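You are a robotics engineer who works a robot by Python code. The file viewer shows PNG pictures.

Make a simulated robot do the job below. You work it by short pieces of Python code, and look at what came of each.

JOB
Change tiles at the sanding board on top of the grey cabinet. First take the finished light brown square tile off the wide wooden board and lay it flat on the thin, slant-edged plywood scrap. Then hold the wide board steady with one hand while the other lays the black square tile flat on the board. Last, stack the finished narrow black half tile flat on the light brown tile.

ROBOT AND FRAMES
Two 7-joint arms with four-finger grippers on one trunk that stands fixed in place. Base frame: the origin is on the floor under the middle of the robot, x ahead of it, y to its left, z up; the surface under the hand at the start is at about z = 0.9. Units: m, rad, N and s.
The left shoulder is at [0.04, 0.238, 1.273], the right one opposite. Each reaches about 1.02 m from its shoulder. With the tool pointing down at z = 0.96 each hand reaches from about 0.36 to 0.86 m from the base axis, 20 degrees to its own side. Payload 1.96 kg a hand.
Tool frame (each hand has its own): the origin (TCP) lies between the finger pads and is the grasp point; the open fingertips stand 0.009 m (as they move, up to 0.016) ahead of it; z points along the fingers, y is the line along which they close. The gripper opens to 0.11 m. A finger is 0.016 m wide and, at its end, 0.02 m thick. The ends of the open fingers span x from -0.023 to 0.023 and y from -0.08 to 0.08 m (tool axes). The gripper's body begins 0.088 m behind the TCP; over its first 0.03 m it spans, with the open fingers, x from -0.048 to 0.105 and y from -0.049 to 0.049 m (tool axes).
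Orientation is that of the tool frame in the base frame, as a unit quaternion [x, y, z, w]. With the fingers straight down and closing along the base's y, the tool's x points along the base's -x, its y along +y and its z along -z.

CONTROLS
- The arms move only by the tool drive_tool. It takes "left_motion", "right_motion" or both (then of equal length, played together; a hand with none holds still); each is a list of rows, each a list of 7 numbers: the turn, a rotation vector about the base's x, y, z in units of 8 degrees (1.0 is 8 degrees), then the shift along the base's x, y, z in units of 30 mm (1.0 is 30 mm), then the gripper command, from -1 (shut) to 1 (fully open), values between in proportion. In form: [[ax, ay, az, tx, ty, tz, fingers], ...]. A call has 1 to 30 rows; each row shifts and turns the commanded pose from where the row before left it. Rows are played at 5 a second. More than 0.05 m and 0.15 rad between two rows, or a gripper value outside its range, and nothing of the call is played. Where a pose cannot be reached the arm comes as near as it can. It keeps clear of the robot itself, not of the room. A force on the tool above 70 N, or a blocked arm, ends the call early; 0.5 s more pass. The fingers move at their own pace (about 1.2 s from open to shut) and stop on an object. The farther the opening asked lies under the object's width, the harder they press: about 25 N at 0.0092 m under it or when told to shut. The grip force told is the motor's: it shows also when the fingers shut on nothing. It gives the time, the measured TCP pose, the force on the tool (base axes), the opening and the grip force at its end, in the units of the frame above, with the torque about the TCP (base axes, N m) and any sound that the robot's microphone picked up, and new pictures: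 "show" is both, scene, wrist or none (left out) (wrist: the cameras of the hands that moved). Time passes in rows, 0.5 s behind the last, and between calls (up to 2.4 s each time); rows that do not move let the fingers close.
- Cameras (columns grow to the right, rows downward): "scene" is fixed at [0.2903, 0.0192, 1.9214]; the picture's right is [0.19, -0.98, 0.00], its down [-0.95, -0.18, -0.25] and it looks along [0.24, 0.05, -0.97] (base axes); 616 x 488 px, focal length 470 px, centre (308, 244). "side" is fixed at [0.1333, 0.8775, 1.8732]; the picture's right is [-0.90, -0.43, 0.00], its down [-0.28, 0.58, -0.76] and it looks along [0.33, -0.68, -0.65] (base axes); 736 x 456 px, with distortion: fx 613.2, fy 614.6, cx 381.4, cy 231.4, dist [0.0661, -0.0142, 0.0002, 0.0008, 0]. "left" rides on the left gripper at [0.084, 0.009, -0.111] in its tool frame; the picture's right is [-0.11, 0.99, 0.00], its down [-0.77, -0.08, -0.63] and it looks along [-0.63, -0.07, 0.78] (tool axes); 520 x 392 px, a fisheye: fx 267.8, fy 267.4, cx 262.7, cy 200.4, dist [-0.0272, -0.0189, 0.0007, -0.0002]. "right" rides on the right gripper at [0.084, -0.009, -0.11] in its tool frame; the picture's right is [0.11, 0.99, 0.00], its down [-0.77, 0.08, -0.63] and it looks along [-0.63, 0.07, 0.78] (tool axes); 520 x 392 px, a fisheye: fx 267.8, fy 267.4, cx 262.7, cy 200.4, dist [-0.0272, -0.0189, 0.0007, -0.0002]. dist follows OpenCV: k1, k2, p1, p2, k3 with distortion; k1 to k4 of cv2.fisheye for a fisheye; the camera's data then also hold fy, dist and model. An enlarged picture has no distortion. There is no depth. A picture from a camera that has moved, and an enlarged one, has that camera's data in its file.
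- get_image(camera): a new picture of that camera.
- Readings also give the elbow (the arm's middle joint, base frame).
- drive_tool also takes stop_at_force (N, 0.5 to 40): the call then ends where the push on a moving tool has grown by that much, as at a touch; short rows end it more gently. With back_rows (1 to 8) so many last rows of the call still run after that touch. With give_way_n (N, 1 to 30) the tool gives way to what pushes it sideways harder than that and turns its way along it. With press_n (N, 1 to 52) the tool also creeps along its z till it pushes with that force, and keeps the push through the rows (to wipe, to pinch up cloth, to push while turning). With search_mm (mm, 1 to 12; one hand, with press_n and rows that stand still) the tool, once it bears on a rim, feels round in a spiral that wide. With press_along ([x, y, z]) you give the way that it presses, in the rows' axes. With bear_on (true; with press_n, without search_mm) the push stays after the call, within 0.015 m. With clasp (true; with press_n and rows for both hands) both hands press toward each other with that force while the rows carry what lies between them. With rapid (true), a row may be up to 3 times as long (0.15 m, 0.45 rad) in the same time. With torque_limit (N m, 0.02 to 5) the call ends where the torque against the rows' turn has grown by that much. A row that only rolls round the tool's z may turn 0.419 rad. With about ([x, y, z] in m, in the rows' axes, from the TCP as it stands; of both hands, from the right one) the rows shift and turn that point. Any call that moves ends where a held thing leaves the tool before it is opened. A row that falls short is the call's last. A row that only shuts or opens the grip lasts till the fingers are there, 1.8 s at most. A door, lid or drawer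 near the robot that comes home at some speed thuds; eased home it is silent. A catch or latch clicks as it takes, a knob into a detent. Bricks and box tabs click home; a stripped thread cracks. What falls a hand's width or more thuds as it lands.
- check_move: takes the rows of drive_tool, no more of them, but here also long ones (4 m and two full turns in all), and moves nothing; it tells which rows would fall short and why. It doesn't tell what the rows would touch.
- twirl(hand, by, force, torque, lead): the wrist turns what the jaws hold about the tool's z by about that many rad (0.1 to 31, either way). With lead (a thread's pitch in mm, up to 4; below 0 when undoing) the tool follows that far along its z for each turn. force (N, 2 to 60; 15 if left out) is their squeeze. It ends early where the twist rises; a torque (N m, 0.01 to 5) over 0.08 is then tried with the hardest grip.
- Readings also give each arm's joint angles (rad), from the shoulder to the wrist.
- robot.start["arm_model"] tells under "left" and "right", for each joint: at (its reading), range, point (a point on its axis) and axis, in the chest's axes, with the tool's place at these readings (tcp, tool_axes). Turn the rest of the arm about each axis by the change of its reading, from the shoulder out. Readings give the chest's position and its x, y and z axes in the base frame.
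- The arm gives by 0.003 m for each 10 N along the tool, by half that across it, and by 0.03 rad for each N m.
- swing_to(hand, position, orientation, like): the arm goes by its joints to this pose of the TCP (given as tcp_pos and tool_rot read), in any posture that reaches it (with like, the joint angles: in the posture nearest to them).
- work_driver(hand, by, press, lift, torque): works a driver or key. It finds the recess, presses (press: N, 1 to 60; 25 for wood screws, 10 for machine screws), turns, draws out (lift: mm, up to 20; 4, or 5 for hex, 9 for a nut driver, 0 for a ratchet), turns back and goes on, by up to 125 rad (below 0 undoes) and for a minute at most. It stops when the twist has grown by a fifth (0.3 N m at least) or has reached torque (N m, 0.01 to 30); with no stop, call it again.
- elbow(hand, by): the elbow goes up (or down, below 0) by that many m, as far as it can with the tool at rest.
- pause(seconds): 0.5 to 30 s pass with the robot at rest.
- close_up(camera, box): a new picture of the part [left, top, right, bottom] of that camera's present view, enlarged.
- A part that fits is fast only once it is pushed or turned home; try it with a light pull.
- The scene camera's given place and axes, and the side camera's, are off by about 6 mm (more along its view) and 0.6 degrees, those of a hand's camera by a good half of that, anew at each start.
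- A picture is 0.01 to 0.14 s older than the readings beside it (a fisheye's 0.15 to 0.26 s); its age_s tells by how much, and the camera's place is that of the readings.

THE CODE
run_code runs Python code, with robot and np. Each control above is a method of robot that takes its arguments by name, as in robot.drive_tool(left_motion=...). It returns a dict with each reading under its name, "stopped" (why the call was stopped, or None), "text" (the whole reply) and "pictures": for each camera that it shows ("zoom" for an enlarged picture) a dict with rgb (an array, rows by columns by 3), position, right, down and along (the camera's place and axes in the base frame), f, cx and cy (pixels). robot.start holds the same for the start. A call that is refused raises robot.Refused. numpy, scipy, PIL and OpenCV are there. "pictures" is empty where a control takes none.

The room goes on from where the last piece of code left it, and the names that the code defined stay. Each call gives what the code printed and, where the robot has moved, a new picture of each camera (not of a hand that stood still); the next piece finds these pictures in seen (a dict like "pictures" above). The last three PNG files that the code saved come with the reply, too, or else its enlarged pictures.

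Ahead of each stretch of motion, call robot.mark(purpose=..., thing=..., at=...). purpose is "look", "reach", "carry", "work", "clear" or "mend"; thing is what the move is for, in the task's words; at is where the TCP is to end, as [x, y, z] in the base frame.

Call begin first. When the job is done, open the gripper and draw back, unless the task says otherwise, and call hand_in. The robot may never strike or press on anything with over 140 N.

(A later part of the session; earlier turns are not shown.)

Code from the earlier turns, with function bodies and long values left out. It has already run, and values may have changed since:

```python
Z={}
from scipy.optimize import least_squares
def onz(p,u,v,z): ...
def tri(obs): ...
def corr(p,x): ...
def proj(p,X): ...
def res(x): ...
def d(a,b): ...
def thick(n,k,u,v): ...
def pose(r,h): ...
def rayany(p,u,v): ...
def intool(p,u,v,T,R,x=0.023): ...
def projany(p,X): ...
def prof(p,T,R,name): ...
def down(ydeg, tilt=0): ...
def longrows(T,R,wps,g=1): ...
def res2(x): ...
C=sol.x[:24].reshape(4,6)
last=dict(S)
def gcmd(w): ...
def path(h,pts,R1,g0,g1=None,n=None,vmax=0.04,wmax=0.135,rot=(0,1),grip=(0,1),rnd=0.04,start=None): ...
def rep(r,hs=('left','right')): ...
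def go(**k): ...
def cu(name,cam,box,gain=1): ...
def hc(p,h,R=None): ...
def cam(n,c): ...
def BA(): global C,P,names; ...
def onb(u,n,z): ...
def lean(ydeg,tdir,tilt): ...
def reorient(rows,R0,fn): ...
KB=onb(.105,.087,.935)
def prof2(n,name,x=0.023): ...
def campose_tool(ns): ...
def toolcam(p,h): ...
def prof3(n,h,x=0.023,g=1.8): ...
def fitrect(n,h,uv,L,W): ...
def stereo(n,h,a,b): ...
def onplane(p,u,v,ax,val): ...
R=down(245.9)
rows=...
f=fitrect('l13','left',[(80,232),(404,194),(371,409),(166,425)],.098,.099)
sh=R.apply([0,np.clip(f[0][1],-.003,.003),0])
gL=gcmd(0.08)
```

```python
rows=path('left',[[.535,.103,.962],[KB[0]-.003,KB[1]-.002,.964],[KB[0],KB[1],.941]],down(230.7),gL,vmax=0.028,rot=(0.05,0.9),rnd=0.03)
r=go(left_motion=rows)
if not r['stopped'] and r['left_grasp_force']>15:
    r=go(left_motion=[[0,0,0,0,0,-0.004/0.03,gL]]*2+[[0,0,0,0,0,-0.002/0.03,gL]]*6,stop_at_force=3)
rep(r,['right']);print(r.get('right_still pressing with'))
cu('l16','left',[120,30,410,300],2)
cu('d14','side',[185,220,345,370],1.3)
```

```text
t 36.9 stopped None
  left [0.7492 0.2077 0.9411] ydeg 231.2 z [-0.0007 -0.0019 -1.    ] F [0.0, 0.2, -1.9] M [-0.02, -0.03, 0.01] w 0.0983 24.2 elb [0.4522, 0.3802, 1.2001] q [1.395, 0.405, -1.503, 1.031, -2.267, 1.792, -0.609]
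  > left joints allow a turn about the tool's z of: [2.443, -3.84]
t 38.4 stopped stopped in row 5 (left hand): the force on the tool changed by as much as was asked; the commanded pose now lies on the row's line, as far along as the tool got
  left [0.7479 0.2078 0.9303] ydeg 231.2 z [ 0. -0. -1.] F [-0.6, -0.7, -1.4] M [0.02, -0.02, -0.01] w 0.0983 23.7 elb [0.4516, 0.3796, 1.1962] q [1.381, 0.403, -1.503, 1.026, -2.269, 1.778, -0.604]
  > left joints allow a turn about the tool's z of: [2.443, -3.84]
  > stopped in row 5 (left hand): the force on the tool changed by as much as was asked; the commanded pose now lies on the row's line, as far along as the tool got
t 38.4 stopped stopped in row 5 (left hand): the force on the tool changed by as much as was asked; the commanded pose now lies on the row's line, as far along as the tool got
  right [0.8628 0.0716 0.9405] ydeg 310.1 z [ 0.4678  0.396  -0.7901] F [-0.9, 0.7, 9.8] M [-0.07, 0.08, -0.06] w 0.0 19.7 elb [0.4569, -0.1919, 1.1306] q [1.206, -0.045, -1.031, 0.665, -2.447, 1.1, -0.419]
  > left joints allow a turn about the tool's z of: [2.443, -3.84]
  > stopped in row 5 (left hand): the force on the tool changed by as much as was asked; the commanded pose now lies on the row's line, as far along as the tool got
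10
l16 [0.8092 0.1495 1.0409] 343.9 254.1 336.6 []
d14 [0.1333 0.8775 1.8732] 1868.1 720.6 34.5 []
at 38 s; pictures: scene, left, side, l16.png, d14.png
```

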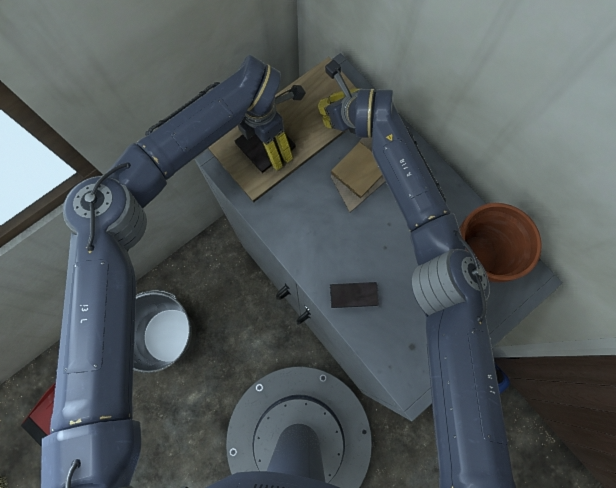

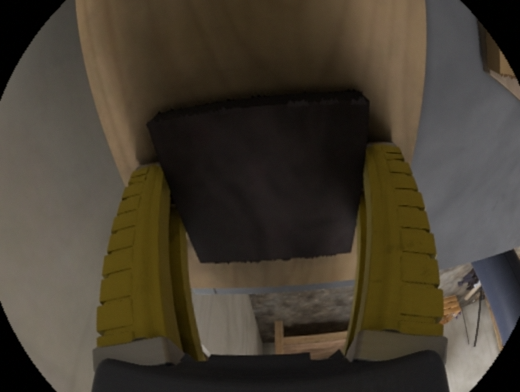

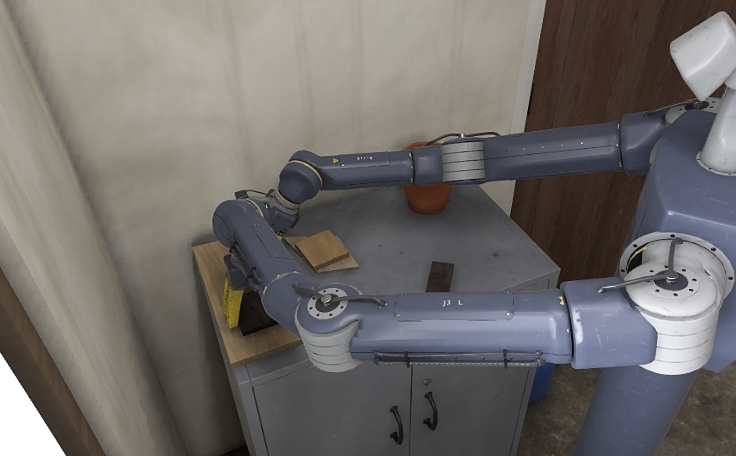

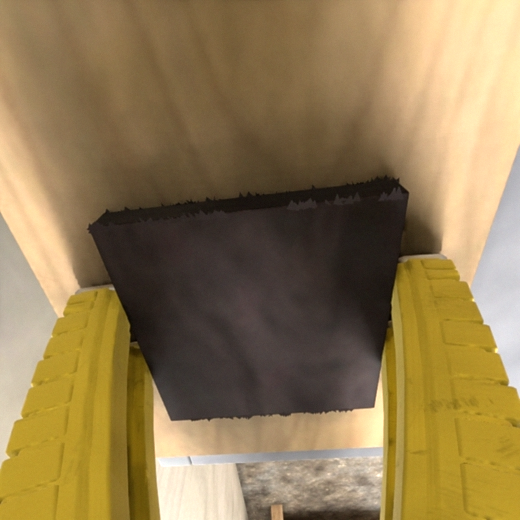

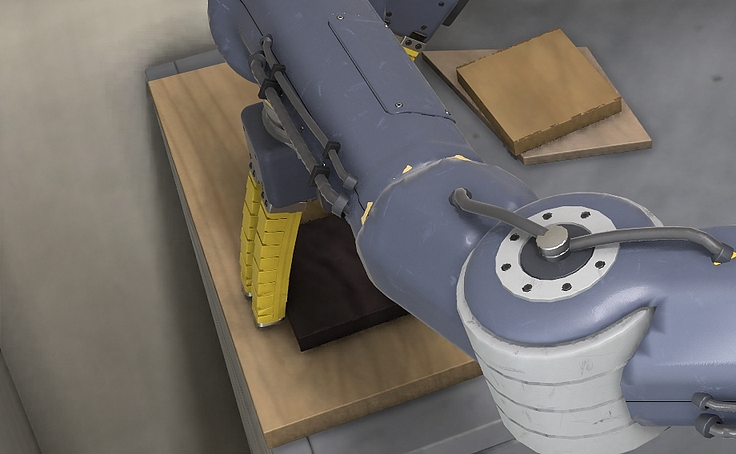

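```python
robot.mark(purpose='clear',thing='black square tile',at=[.56,.33,1.07])
r=go(left_motion=[[0,0,0,0,0,0,1]])
T,R=pose(last,'left')
r=go(left_motion=path('left',[T+[0,0,.075],[.56,.33,1.07]],R,1,vmax=0.036,rnd=0.035))
rep(r,['right']);print(r.get('right_still pressing with'))
cu('s11','scene',[195,45,390,210],1.3)
cu('d15','side',[185,220,345,370],1.3)
```

```text
t 39.1 stopped None
  left [0.7475 0.2078 0.9306] ydeg 231.2 z [ 0. -0. -1.] F [0.3, 0.1, -0.2] M [0.02, -0.02, -0.02] w 0.1101 0.0 elb [0.4506, 0.3824, 1.1947] q [1.382, 0.403, -1.503, 1.03, -2.269, 1.778, -0.604]
  > left joints allow a turn about the tool's z of: [2.443, -3.84]
t 41.8 stopped None
  left [0.5608 0.3291 1.0713] ydeg 231.2 z [ 0.0012 -0.0026 -1.    ] F [-0.5, 0.3, -0.6] M [0.02, 0.01, -0.01] w 0.1101 0.1 elb [0.3257, 0.579, 1.274] q [1.56, 0.951, -1.485, 1.859, -2.227, 2.016, -0.442]
  > left joints allow a turn about the tool's z of: [2.618, -3.84]
t 41.8 stopped None
  right [0.8628 0.0716 0.9405] ydeg 310.3 z [ 0.4682  0.399  -0.7884] F [0.5, 1.5, 11.0] M [-0.06, 0.07, -0.04] w 0.0 19.7 elb [0.4569, -0.1919, 1.1306] q [1.206, -0.045, -1.031, 0.665, -2.447, 1.1, -0.419]
  > left joints allow a turn about the tool's z of: [2.618, -3.84]
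10
s11 [0.2903 0.0192 1.9214] 1389.7 353.8 588.6 []
d15 [0.1333 0.8775 1.8732] 1868.1 720.6 34.5 []
at 42 s; pictures: scene, left, side, s11.png, d15.png
```

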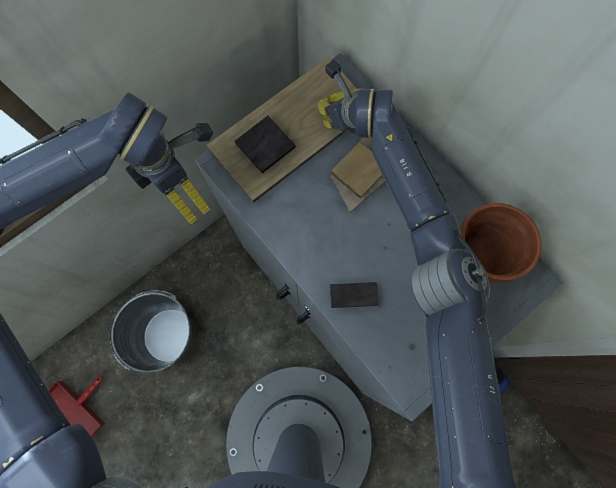

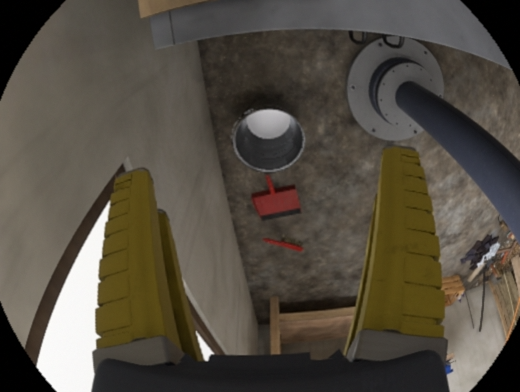

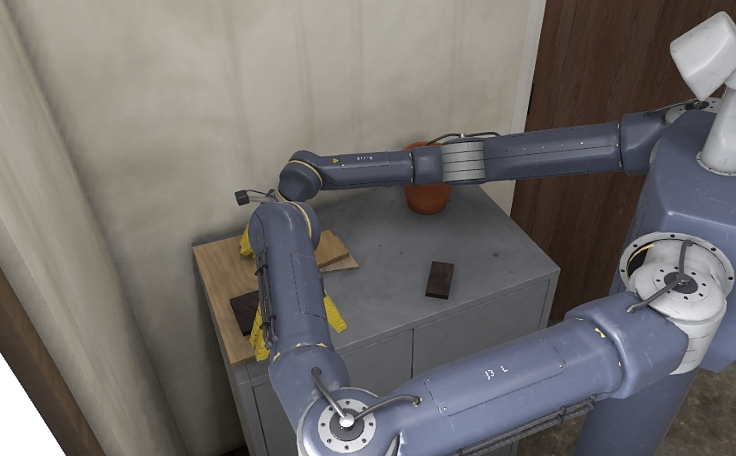

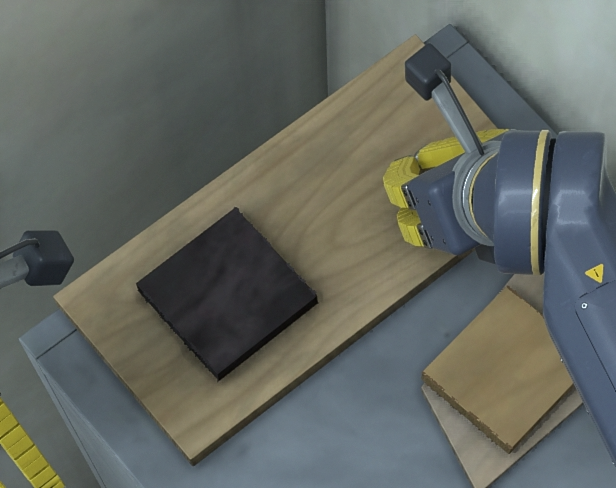

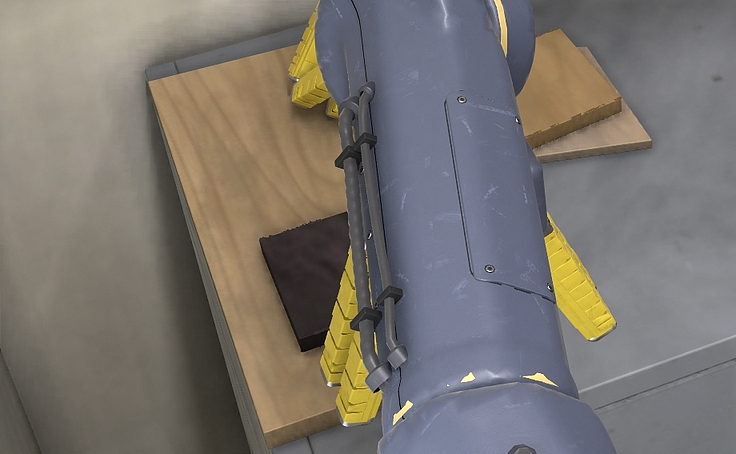

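```python
p=cam('s8',C);Hc=np.array([onz(p,u,v,0.9148) for u,v in[(119,161),(473,145),(483,323),(128,339)]]);print(Hc,Hc.mean(0))
e=np.roll(Hc,-1,0)-Hc;print(np.linalg.norm(e,axis=1),np.degrees(np.arctan2(e[:,1],e[:,0]))%90)
rim=[('s9',275,76),('s9',463,255),('s9',300,410),('s9',165,110),('s9',410,135),('d3',27,222),('d3',175,149),('d3',140,284),('d3',80,168)]
s=least_squares(lambda x:[np.linalg.norm(onz(cam(n,C),u,v,x[2])[:2]-x[:2])-x[3] for n,u,v in rim],[.585,-.3,1.04,.075]);print('pot',s.x,s.fun)
T,R=pose(last,'right')
rows=path('right',[T+[-.004,-.003,.06],[.70,.01,1.03]],lean(-15,40,10),-1,gcmd(0.045),vmax=0.036,rot=(0.1,1),grip=(0.15,1),rnd=0.03)
print(len(rows),robot.check_move(right_motion=rows)['text'])
robot.mark(purpose='clear',thing='wide wooden board',at=[.70,.01,1.03])
r=go(right_motion=rows)
```

```text
[[ 0.4586  0.0052  0.9148]
 [ 0.4816 -0.0918  0.9148]
 [ 0.4327 -0.1021  0.9148]
 [ 0.4099 -0.006   0.9148]] [ 0.4457 -0.0487  0.9148]
[0.0997 0.05   0.0987 0.0499] [13.3922 11.9251 13.3551 12.9828]
pot [ 0.5803 -0.3005  1.0444  0.0763] [ 0.0016  0.0016  0.0024  0.0039  0.0014  0.0023 -0.0012 -0.0055 -0.0063]
9 every row is in reach
t 44.1 stopped None
  right [0.6974 0.0083 1.0244] ydeg 344.7 z [ 0.1354  0.1115 -0.9845] F [0.2, -0.2, -0.1] M [0.0, 0.03, -0.02] w 0.0437 3.3 elb [0.4788, -0.3029, 1.2226] q [1.449, 0.22, -1.426, 1.314, -2.347, 1.799, -0.792]
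  > right joints allow a turn about the tool's z of: [4.014, -2.269]
at 44 s; pictures: scene, right, side
```

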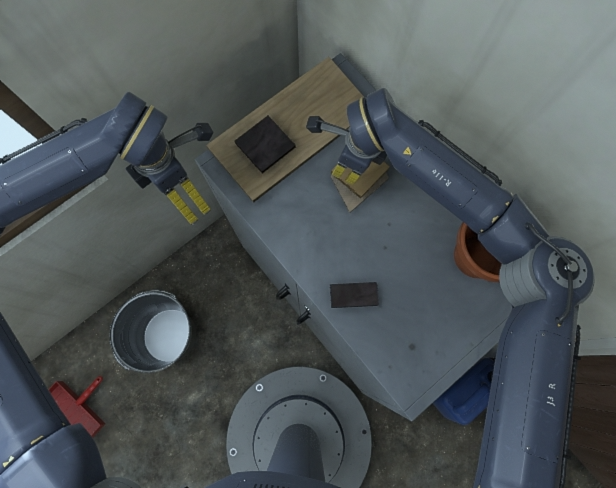

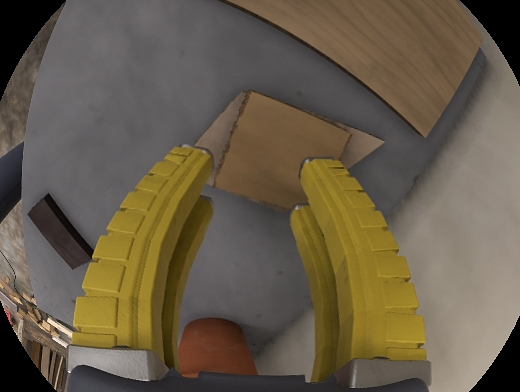

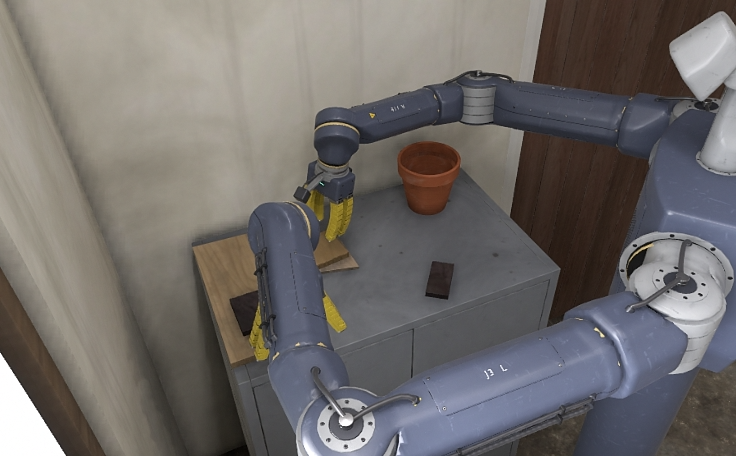

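```python
HT=np.array([.4457,-.0488,0]);gR=gcmd(0.068)
robot.mark(purpose='reach',thing='narrow black half tile',at=[.4457,-.0488,.916])
r=go(right_motion=path('right',[HT+[.025,.006,1.0],HT+[0,0,.945]],down(13.3),gcmd(0.045),gR,vmax=0.036,rot=(0,0.8),grip=(0,0.4),rnd=0.04,start=(np.array([.699,.0093,1.028]),pose(last,'right')[1])))
cu('r6','right',[130,40,400,300],2)
```

```text
t 46.8 stopped None
  right [ 0.4468 -0.0475  0.9411] ydeg 13.0 z [-0.0006 -0.0072 -1.    ] F [0.6, -1.3, -0.6] M [0.0, -0.03, 0.01] w 0.069 3.0 elb [0.4474, -0.3921, 1.1827] q [1.354, 0.429, -1.614, 2.086, -2.414, 1.892, -0.742]
  > right joints allow a turn about the tool's z of: [4.014, -2.618]
r6 [0.4196 0.031  1.0515] 389.6 254.1 329.6 []
at 47 s; pictures: scene, right, side, r6.png
```

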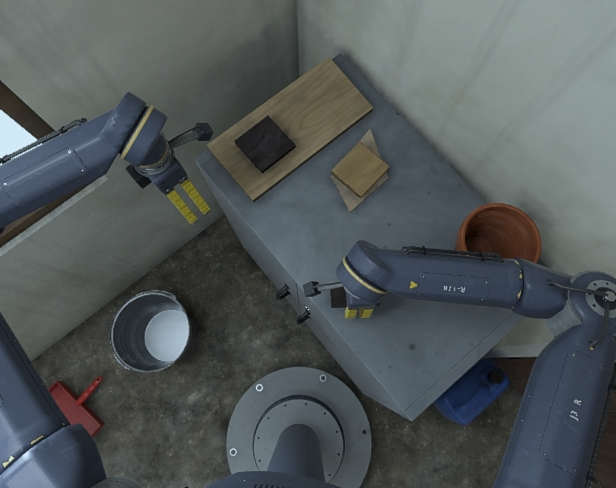

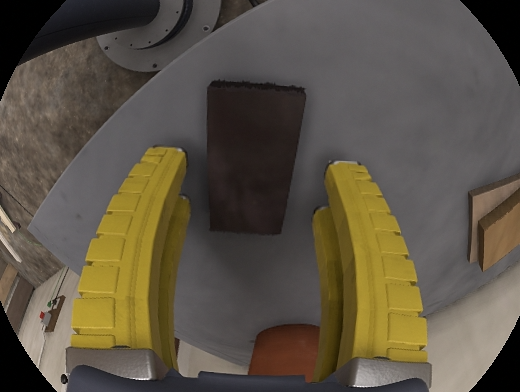

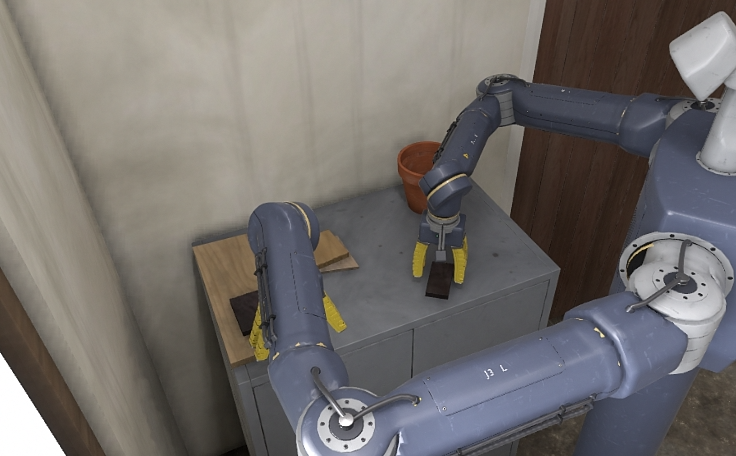

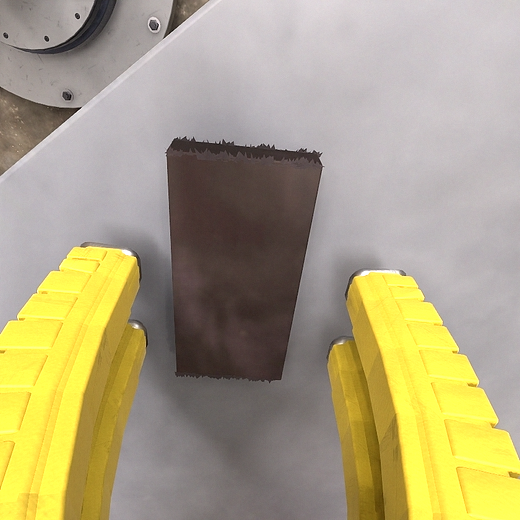

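```python
f=fitrect('r6','right',[(166,152),(323,166),(281,380),(176,375)],.099,.0493);print(f)
R=down(13.2);sh=R.apply([f[0][0],f[0][1],0])*0.5;print(sh)
cu('s12','scene',[305,115,415,220],1.3)
rows=[[0,0,0,float(sh[0]/0.06),float(sh[1]/0.06),-0.005/0.03,gR]]*2+[[0,0,0,0,0,-0.005/0.03,gR]]*2+[[0,0,0,0,0,-0.0025/0.03,gR]]*6
r=go(right_motion=rows,stop_at_force=3)
if r['stopped'] and r['right_tcp_pos'][2]<0.92:
    gR=gcmd(0.034)
    r=go(right_motion=[[0,0,0,0,0,0.0015/0.03,gR],[0,0,0,0,0,0,gR]])
cu('r7','right',[130,40,400,300],1.6)
cu('d16','side',[400,235,480,305],1.6)
```

```text
(array([-0.0001, -0.0027,  0.023 ]), array([ 1.5557,  0.6234, -0.5317]), np.float64(0.22870088527189436))
[-0.0013 -0.0004  0.    ]
s12 [0.2903 0.0192 1.9214] 2183.9 66.3 599.5 []
t 48.9 stopped stopped in row 8 (right hand): the force on the tool changed by as much as was asked; the commanded pose now lies on the row's line, as far along as the tool got
  right [ 0.4448 -0.0477  0.9166] ydeg 13.0 z [-0.0009 -0.0044 -1.    ] F [-0.5, -0.8, -0.3] M [-0.01, -0.01, 0.0] w 0.069 2.7 elb [0.4414, -0.389, 1.162] q [1.307, 0.428, -1.627, 2.07, -2.459, 1.876, -0.744]
  > right joints allow a turn about the tool's z of: [4.014, -2.618]
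  > stopped in row 8 (right hand): the force on the tool changed by as much as was asked; the commanded pose now lies on the row's line, as far along as the tool got
t 49.5 stopped stopped in row 2 (right hand): the held thing left the tool; the commanded pose is now the measured one
  right [ 0.4458 -0.047   0.9181] ydeg 13.0 z [-0.0009 -0.0044 -1.    ] F [-0.4, -0.1, 1.8] M [0.0, 0.0, 0.05] w 0.0496 12.9 elb [0.4414, -0.3903, 1.1641] q [1.309, 0.428, -1.625, 2.072, -2.457, 1.878, -0.744]
  > right joints allow a turn about the tool's z of: [4.014, -2.618]
  > stopped in row 2 (right hand): the held thing left the tool; the commanded pose is now the measured one
r7 [0.4175 0.0318 1.0286] 389.6 254.1 329.6 []
d16 [0.1333 0.8775 1.8732] 3996.8 -13.2 -23.5 []
at 50 s; pictures: scene, right, side, s12.png, r7.png, d16.png
```

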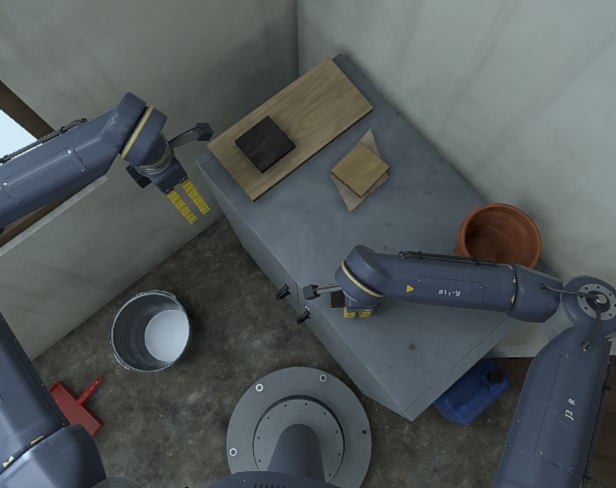

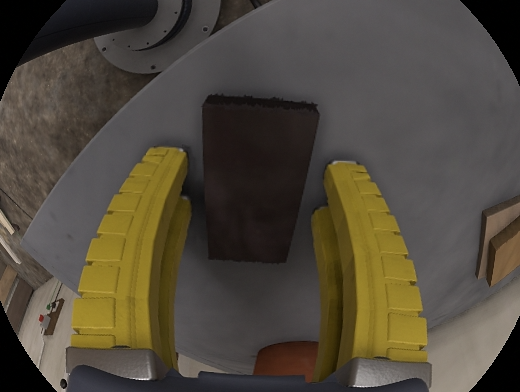

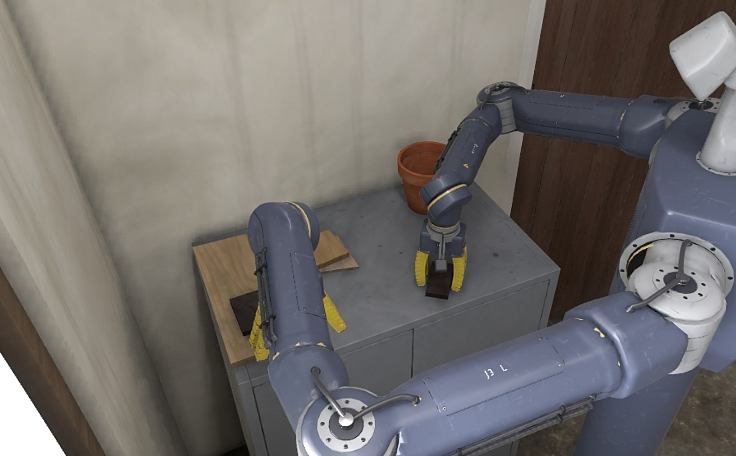

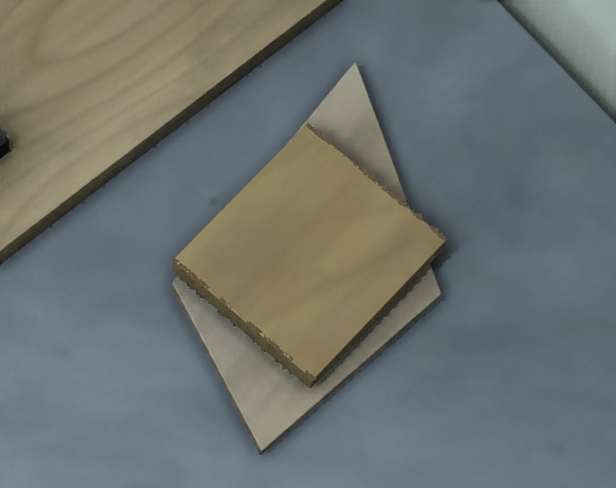

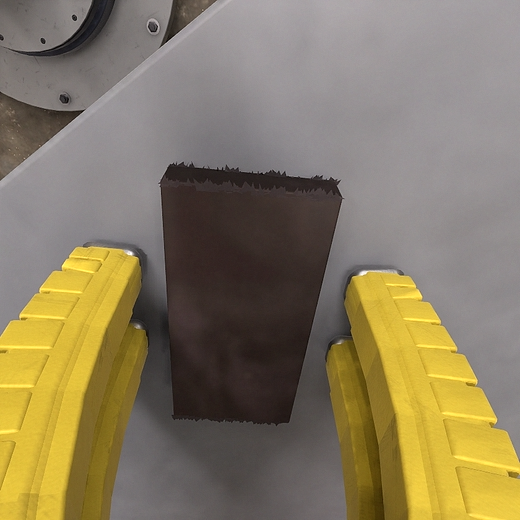

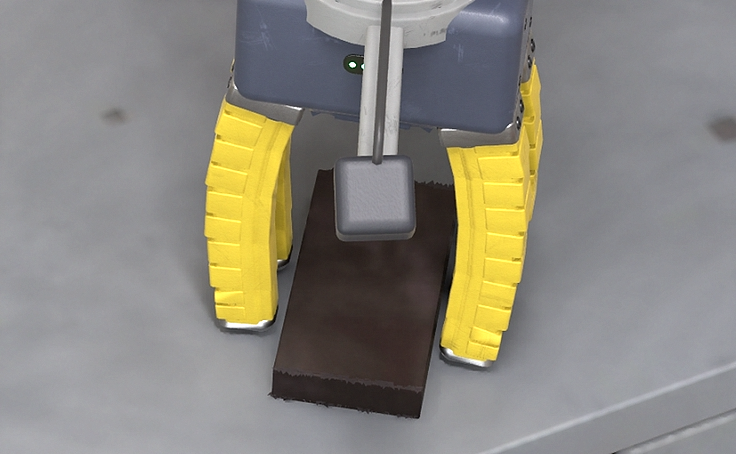

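```python
r=go(right_motion=[[0,0,0,0,0,0,gR]])
cu('r8','right',[130,40,400,300],1.6)
cu('d17','side',[400,235,480,305],1.6)
p=cam('s12',C);Lc=np.array([onz(p,u,v,0.9245) for u,v in[(307,124),(446,240),(314,379),(174,260)]]);print(Lc,Lc.mean(0))
e=np.roll(Lc,-1,0)-Lc;print(np.linalg.norm(e,axis=1),np.degrees(np.arctan2(e[:,1],e[:,0]))%90)
```

```text
t 49.8 stopped None
  right [ 0.4459 -0.0474  0.9187] ydeg 13.0 z [-0.0009 -0.0044 -1.    ] F [-0.8, 0.0, 0.8] M [0.02, -0.01, -0.02] w 0.0471 25.8 elb [0.4414, -0.3903, 1.1641] q [1.311, 0.428, -1.625, 2.072, -2.456, 1.88, -0.744]
  > right joints allow a turn about the tool's z of: [4.014, -2.618]
r8 [0.4174 0.0311 1.0298] 389.6 254.1 329.6 []
d17 [0.1333 0.8775 1.8732] 3996.8 -13.2 -23.5 []
[[ 0.7976 -0.0029  0.9245]
 [ 0.749  -0.0799  0.9245]
 [ 0.6655 -0.0278  0.9245]
 [ 0.7136  0.0495  0.9245]] [ 0.7314 -0.0153  0.9245]
[0.0911 0.0984 0.091  0.099 ] [57.7328 58.0146 58.0772 58.0756]
at 50 s; pictures: scene, side, r8.png, d17.png
```

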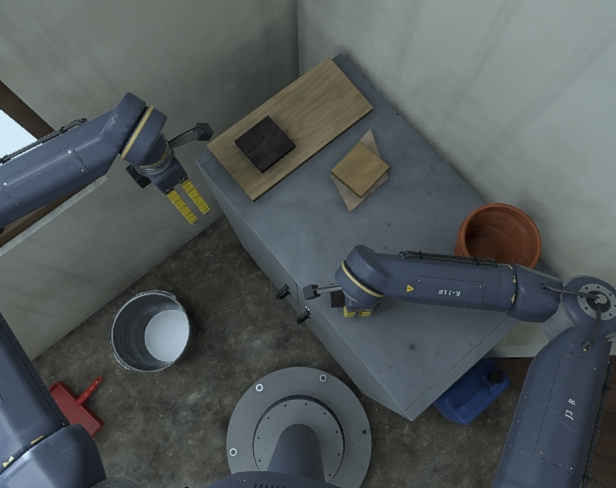

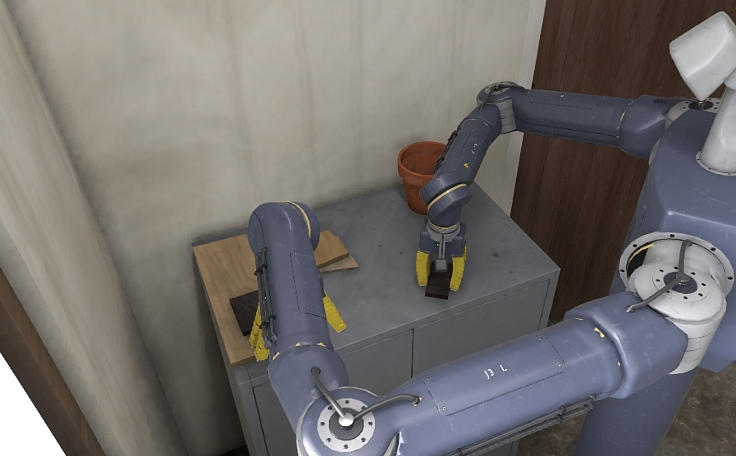

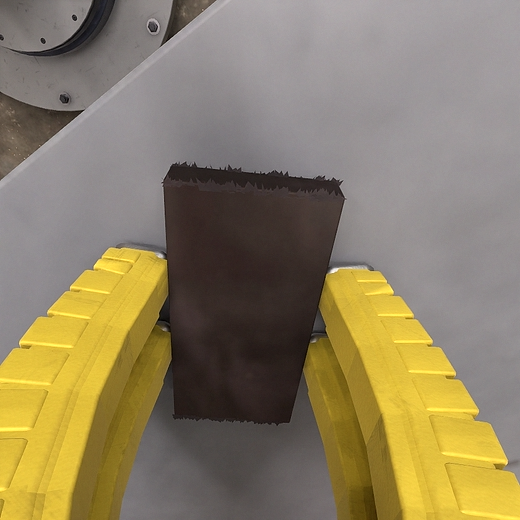

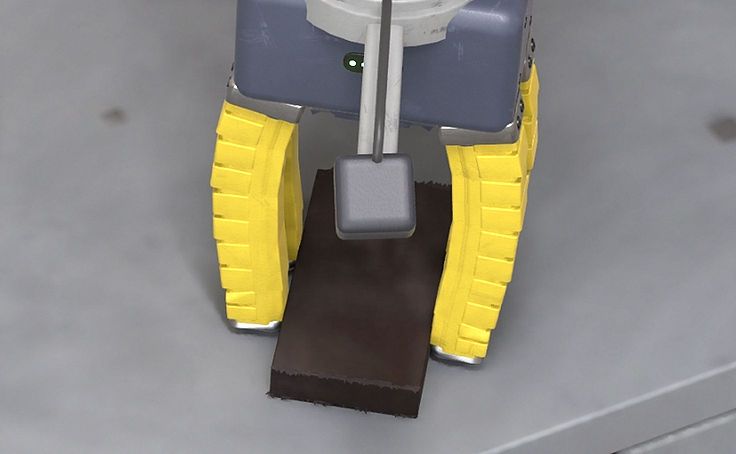

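```python
print(fitrect('r8','right',[(163,183),(345,198),(289,423),(174,416)],.099,.0493))
LT=np.array([.7312,-.0158,0]);T,R=pose(last,'right')
rows=path('right',[T+[0,0,.06],LT+[0,0,.985],LT+[0,0,.954]],down(58),gR,vmax=0.032,rot=(0.12,0.88),rnd=0.04)
print(len(rows),robot.check_move(right_motion=rows)['text'])
robot.mark(purpose='carry',thing='narrow black half tile',at=[.7312,-.0158,.9405])
r=go(right_motion=rows)
cu('r9','right',[130,40,400,300],1.6)
cu('s13','scene',[305,115,415,220],1.3)
```

```text
(array([-0.0016,  0.0002, -0.0002]), array([ 0.9312,  0.5288, -0.2692]), np.float64(1.5226099103891781))
14 every row is in reach
t 53.1 stopped None
  right [ 0.7289 -0.0163  0.9525] ydeg 57.8 z [ 0.0011  0.0038 -1.    ] F [0.3, 1.3, -0.1] M [0.02, 0.04, -0.01] w 0.0471 26.7 elb [0.4829, -0.2511, 1.2365] q [1.497, 0.101, -1.714, 0.949, -2.051, 1.682, -2.239]
  > right joints allow a turn about the tool's z of: [5.585, -0.698]
r9 [0.6543 0.0205 1.0646] 389.6 254.1 329.6 []
s13 [0.2903 0.0192 1.9214] 2183.9 66.3 599.5 []
at 53 s; pictures: scene, right, side, r9.png, s13.png
```

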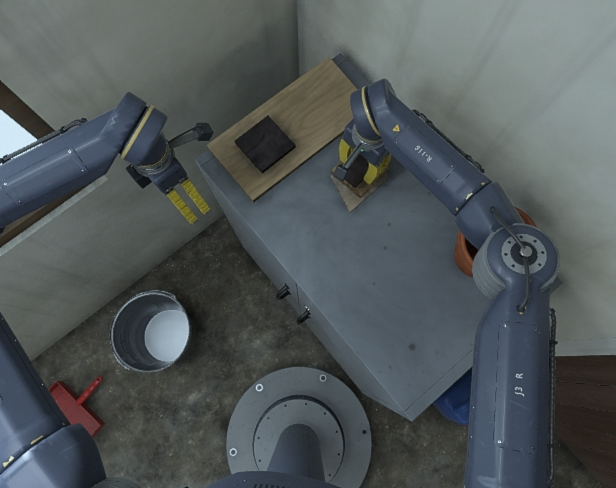

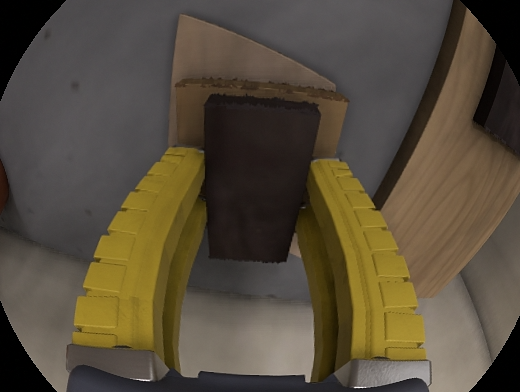

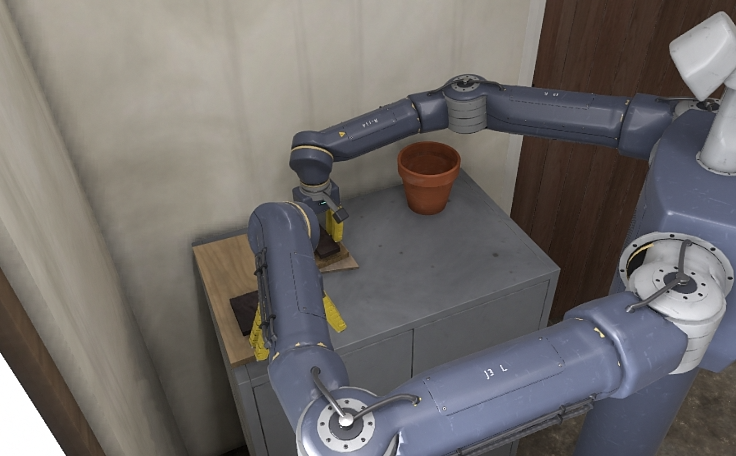

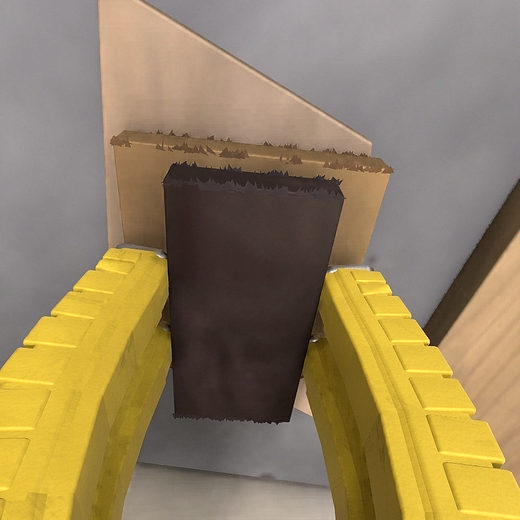

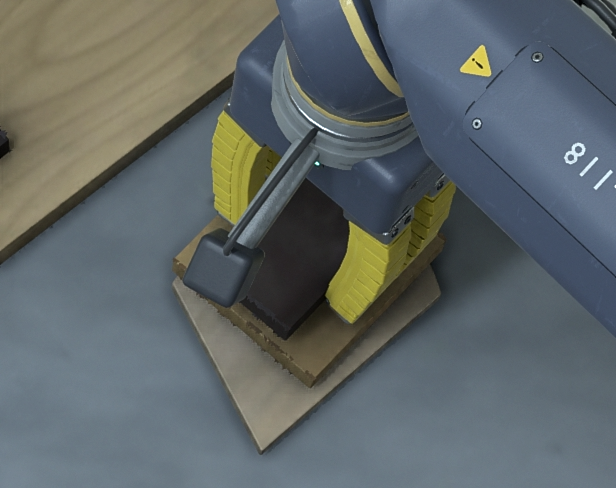

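```python
p=toolcam(Z['r9'],'right')
def edge(a,b,W):
    z=least_squares(lambda z:np.linalg.norm(onz(p,*a,z[0])-onz(p,*b,z[0]))-W,[0.01]).x[0];A,B=onz(p,*a,z),onz(p,*b,z);return (A+B)/2,np.degrees(np.arctan2(*(B-A)[:2]))
e1=edge((113,143),(392,171),.0905);e2=edge((163,183),(345,198),.0493);print(e1,e2)
off=e1[0]-[.0488,0,0]-(e2[0]-[.0495,0,0]);print(off)
sh=down(58).apply(np.clip([off[0],off[1],0],-.004,.004));print(sh)
r=go(right_motion=[[0,0,0,float(sh[0]/0.06),float(sh[1]/0.06),-0.004/0.03,gR]]*2+[[0,0,0,0,0,-0.002/0.03,gR]]*6,stop_at_force=3)
cu('r10','right',[130,40,400,300],1.6)
cu('d18','side',[290,215,370,285],1.4)
```

```text
(array([ 0.049 , -0.0001,  0.0269]), np.float64(0.4643258705755887)) (array([ 0.0478, -0.0001, -0.0005]), np.float64(1.1962915560459768))
[0.0019 0.     0.0275]
[-0.0016  0.001   0.    ]
t 54.8 stopped stopped in row 6 (right hand): the force on the tool changed by as much as was asked; the commanded pose now lies on the row's line, as far along as the tool got
  right [ 0.7291 -0.0143  0.9422] ydeg 57.8 z [ 0.0019 -0.0006 -1.    ] F [0.1, -0.2, 1.7] M [-0.05, -0.03, 0.01] w 0.0471 26.2 elb [0.4816, -0.244, 1.2284] q [1.482, 0.098, -1.717, 0.946, -2.054, 1.667, -2.231]
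  > right joints allow a turn about the tool's z of: [5.411, -0.698]
  > stopped in row 6 (right hand): the force on the tool changed by as much as was asked; the commanded pose now lies on the row's line, as far along as the tool got
r10 [0.6531 0.0214 1.0524] 389.6 254.1 329.6 []
d18 [0.1333 0.8775 1.8732] 3992.1 702.1 106.3 []
at 55 s; pictures: scene, right, side, r10.png, d18.png
```

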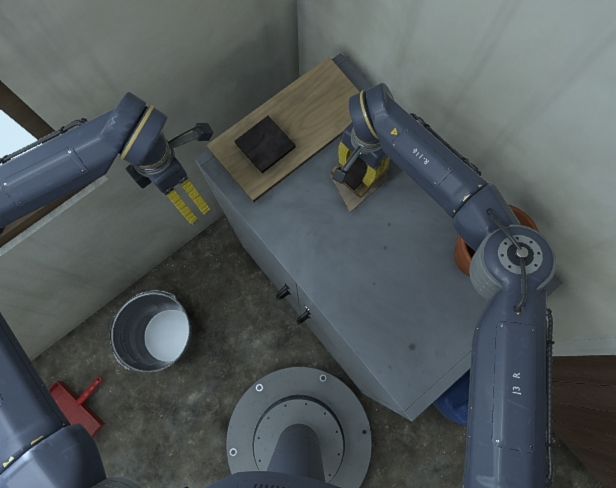

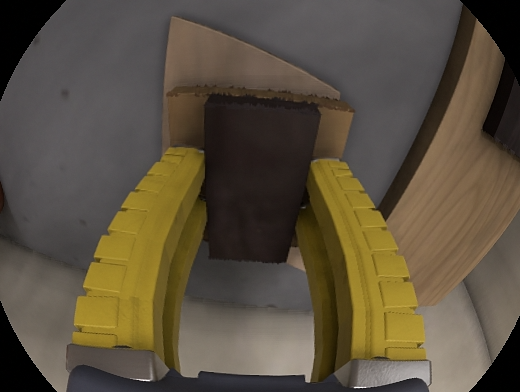

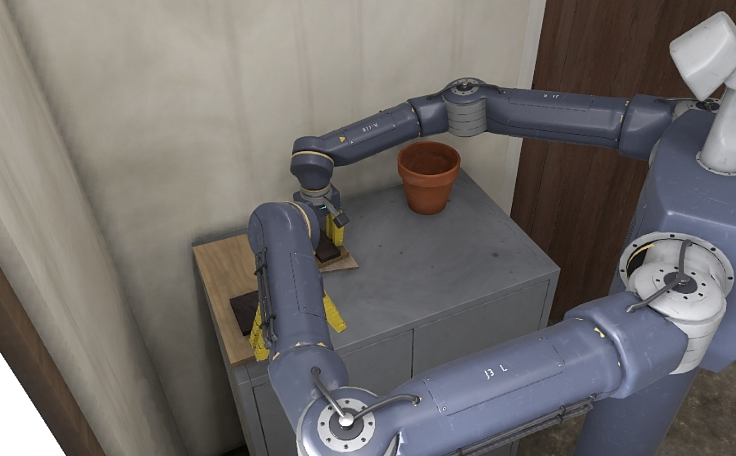

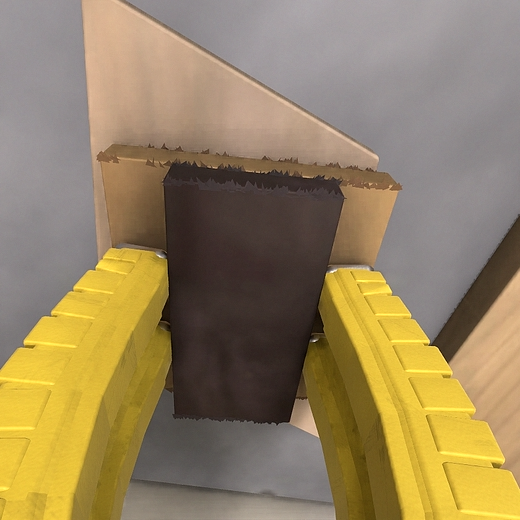

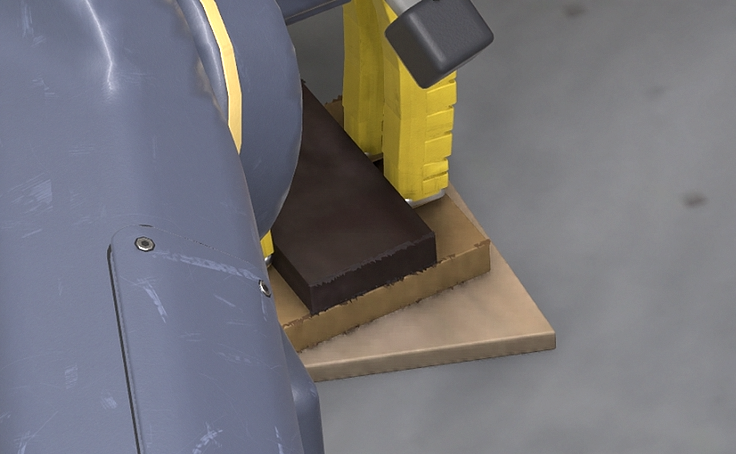

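```python
robot.mark(purpose='clear',thing='narrow black half tile',at=[.53,-.11,1.09])
g1=gcmd(0.062)
r=go(right_motion=[[0,0,0,0,0,0,g1]])
T,R=pose(last,'right')
if r['right_gripper_width']>0.055:
    r=go(right_motion=path('right',[T+[0,0,.08],[.53,-.11,1.09]],R,g1,1,vmax=0.036,grip=(0.05,0.6),rnd=0.035))
cu('s14','scene',[195,45,410,220],1.3)
cu('d19','side',[290,215,370,285],1.4)
cu('s15','scene',[305,115,415,220],1.3)
```

```text
t 55.6 stopped None
  right [ 0.7283 -0.0147  0.9405] ydeg 57.8 z [ 0.0019 -0.0006 -1.    ] F [0.7, -0.4, 0.2] M [-0.01, 0.0, -0.05] w 0.0633 2.7 elb [0.4816, -0.244, 1.2284] q [1.482, 0.098, -1.719, 0.949, -2.054, 1.667, -2.227]
  > right joints allow a turn about the tool's z of: [5.411, -0.698]
t 58.2 stopped None
  right [ 0.5294 -0.1105  1.0911] ydeg 58.1 z [ 0.003   0.0033 -1.    ] F [0.2, 0.5, 0.5] M [0.01, -0.03, 0.03] w 0.1098 0.1 elb [0.4314, -0.4455, 1.3292] q [1.717, 0.553, -1.642, 1.934, -2.042, 1.854, -1.798]
  > right joints allow a turn about the tool's z of: [5.236, -1.222]
s14 [0.2903 0.0192 1.9214] 1310.3 323.3 554.9 []
d19 [0.1333 0.8775 1.8732] 3992.1 702.1 106.3 []
s15 [0.2903 0.0192 1.9214] 2183.9 66.3 599.5 []
at 58 s; pictures: scene, right, side, s14.png, d19.png, s15.png
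```

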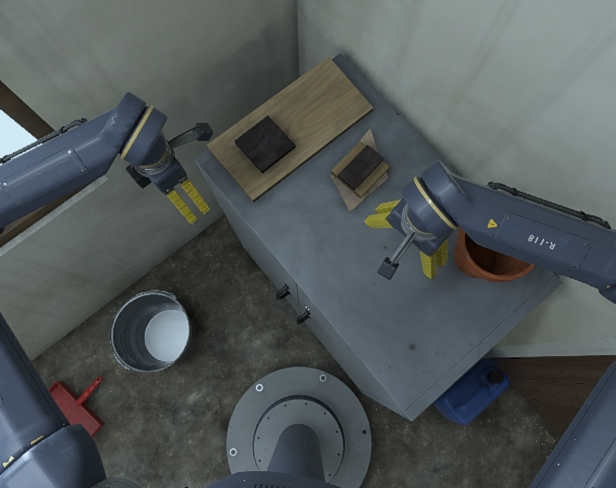

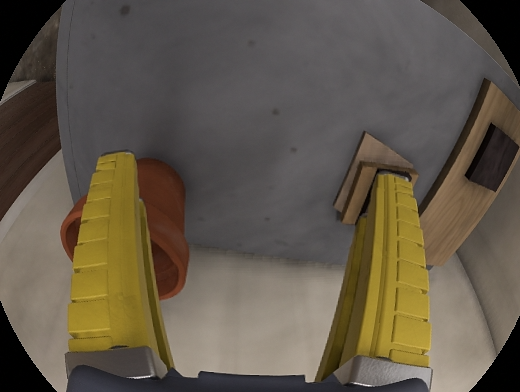

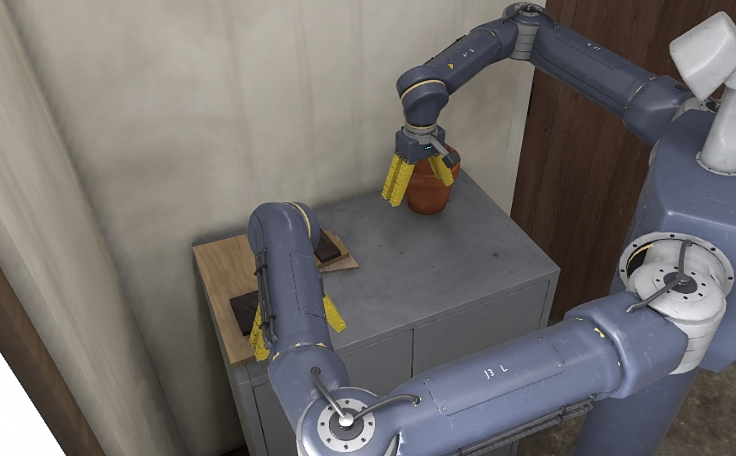

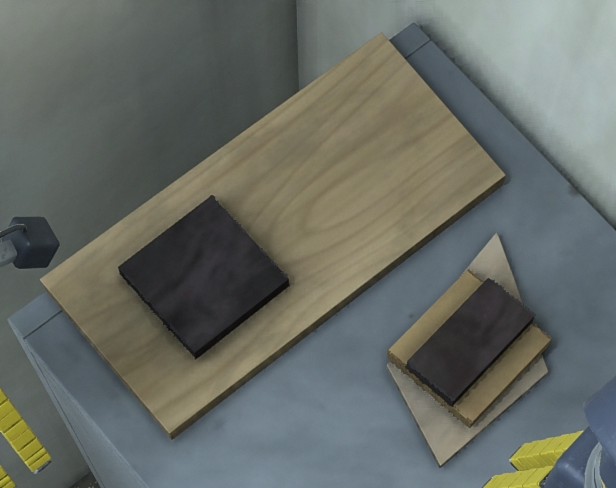

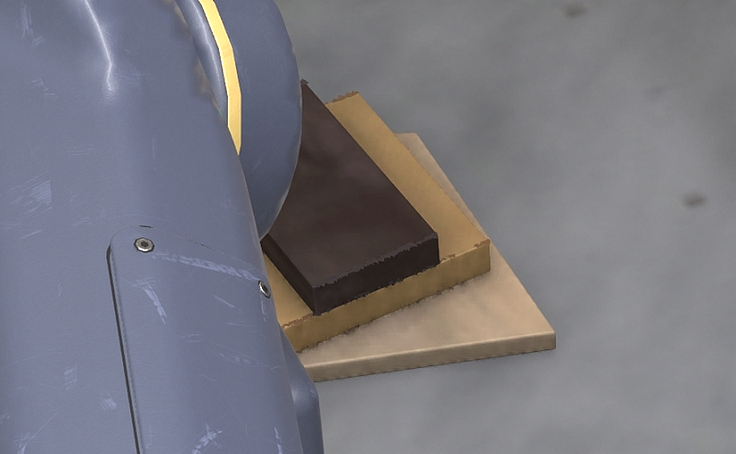

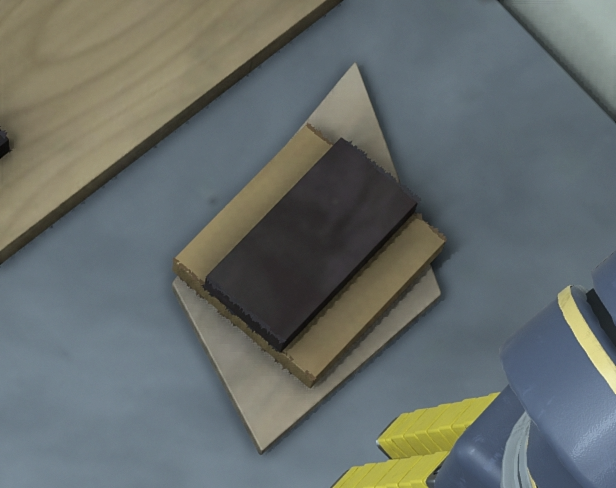

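Request:
hand_in()

```text
Handed in.
```

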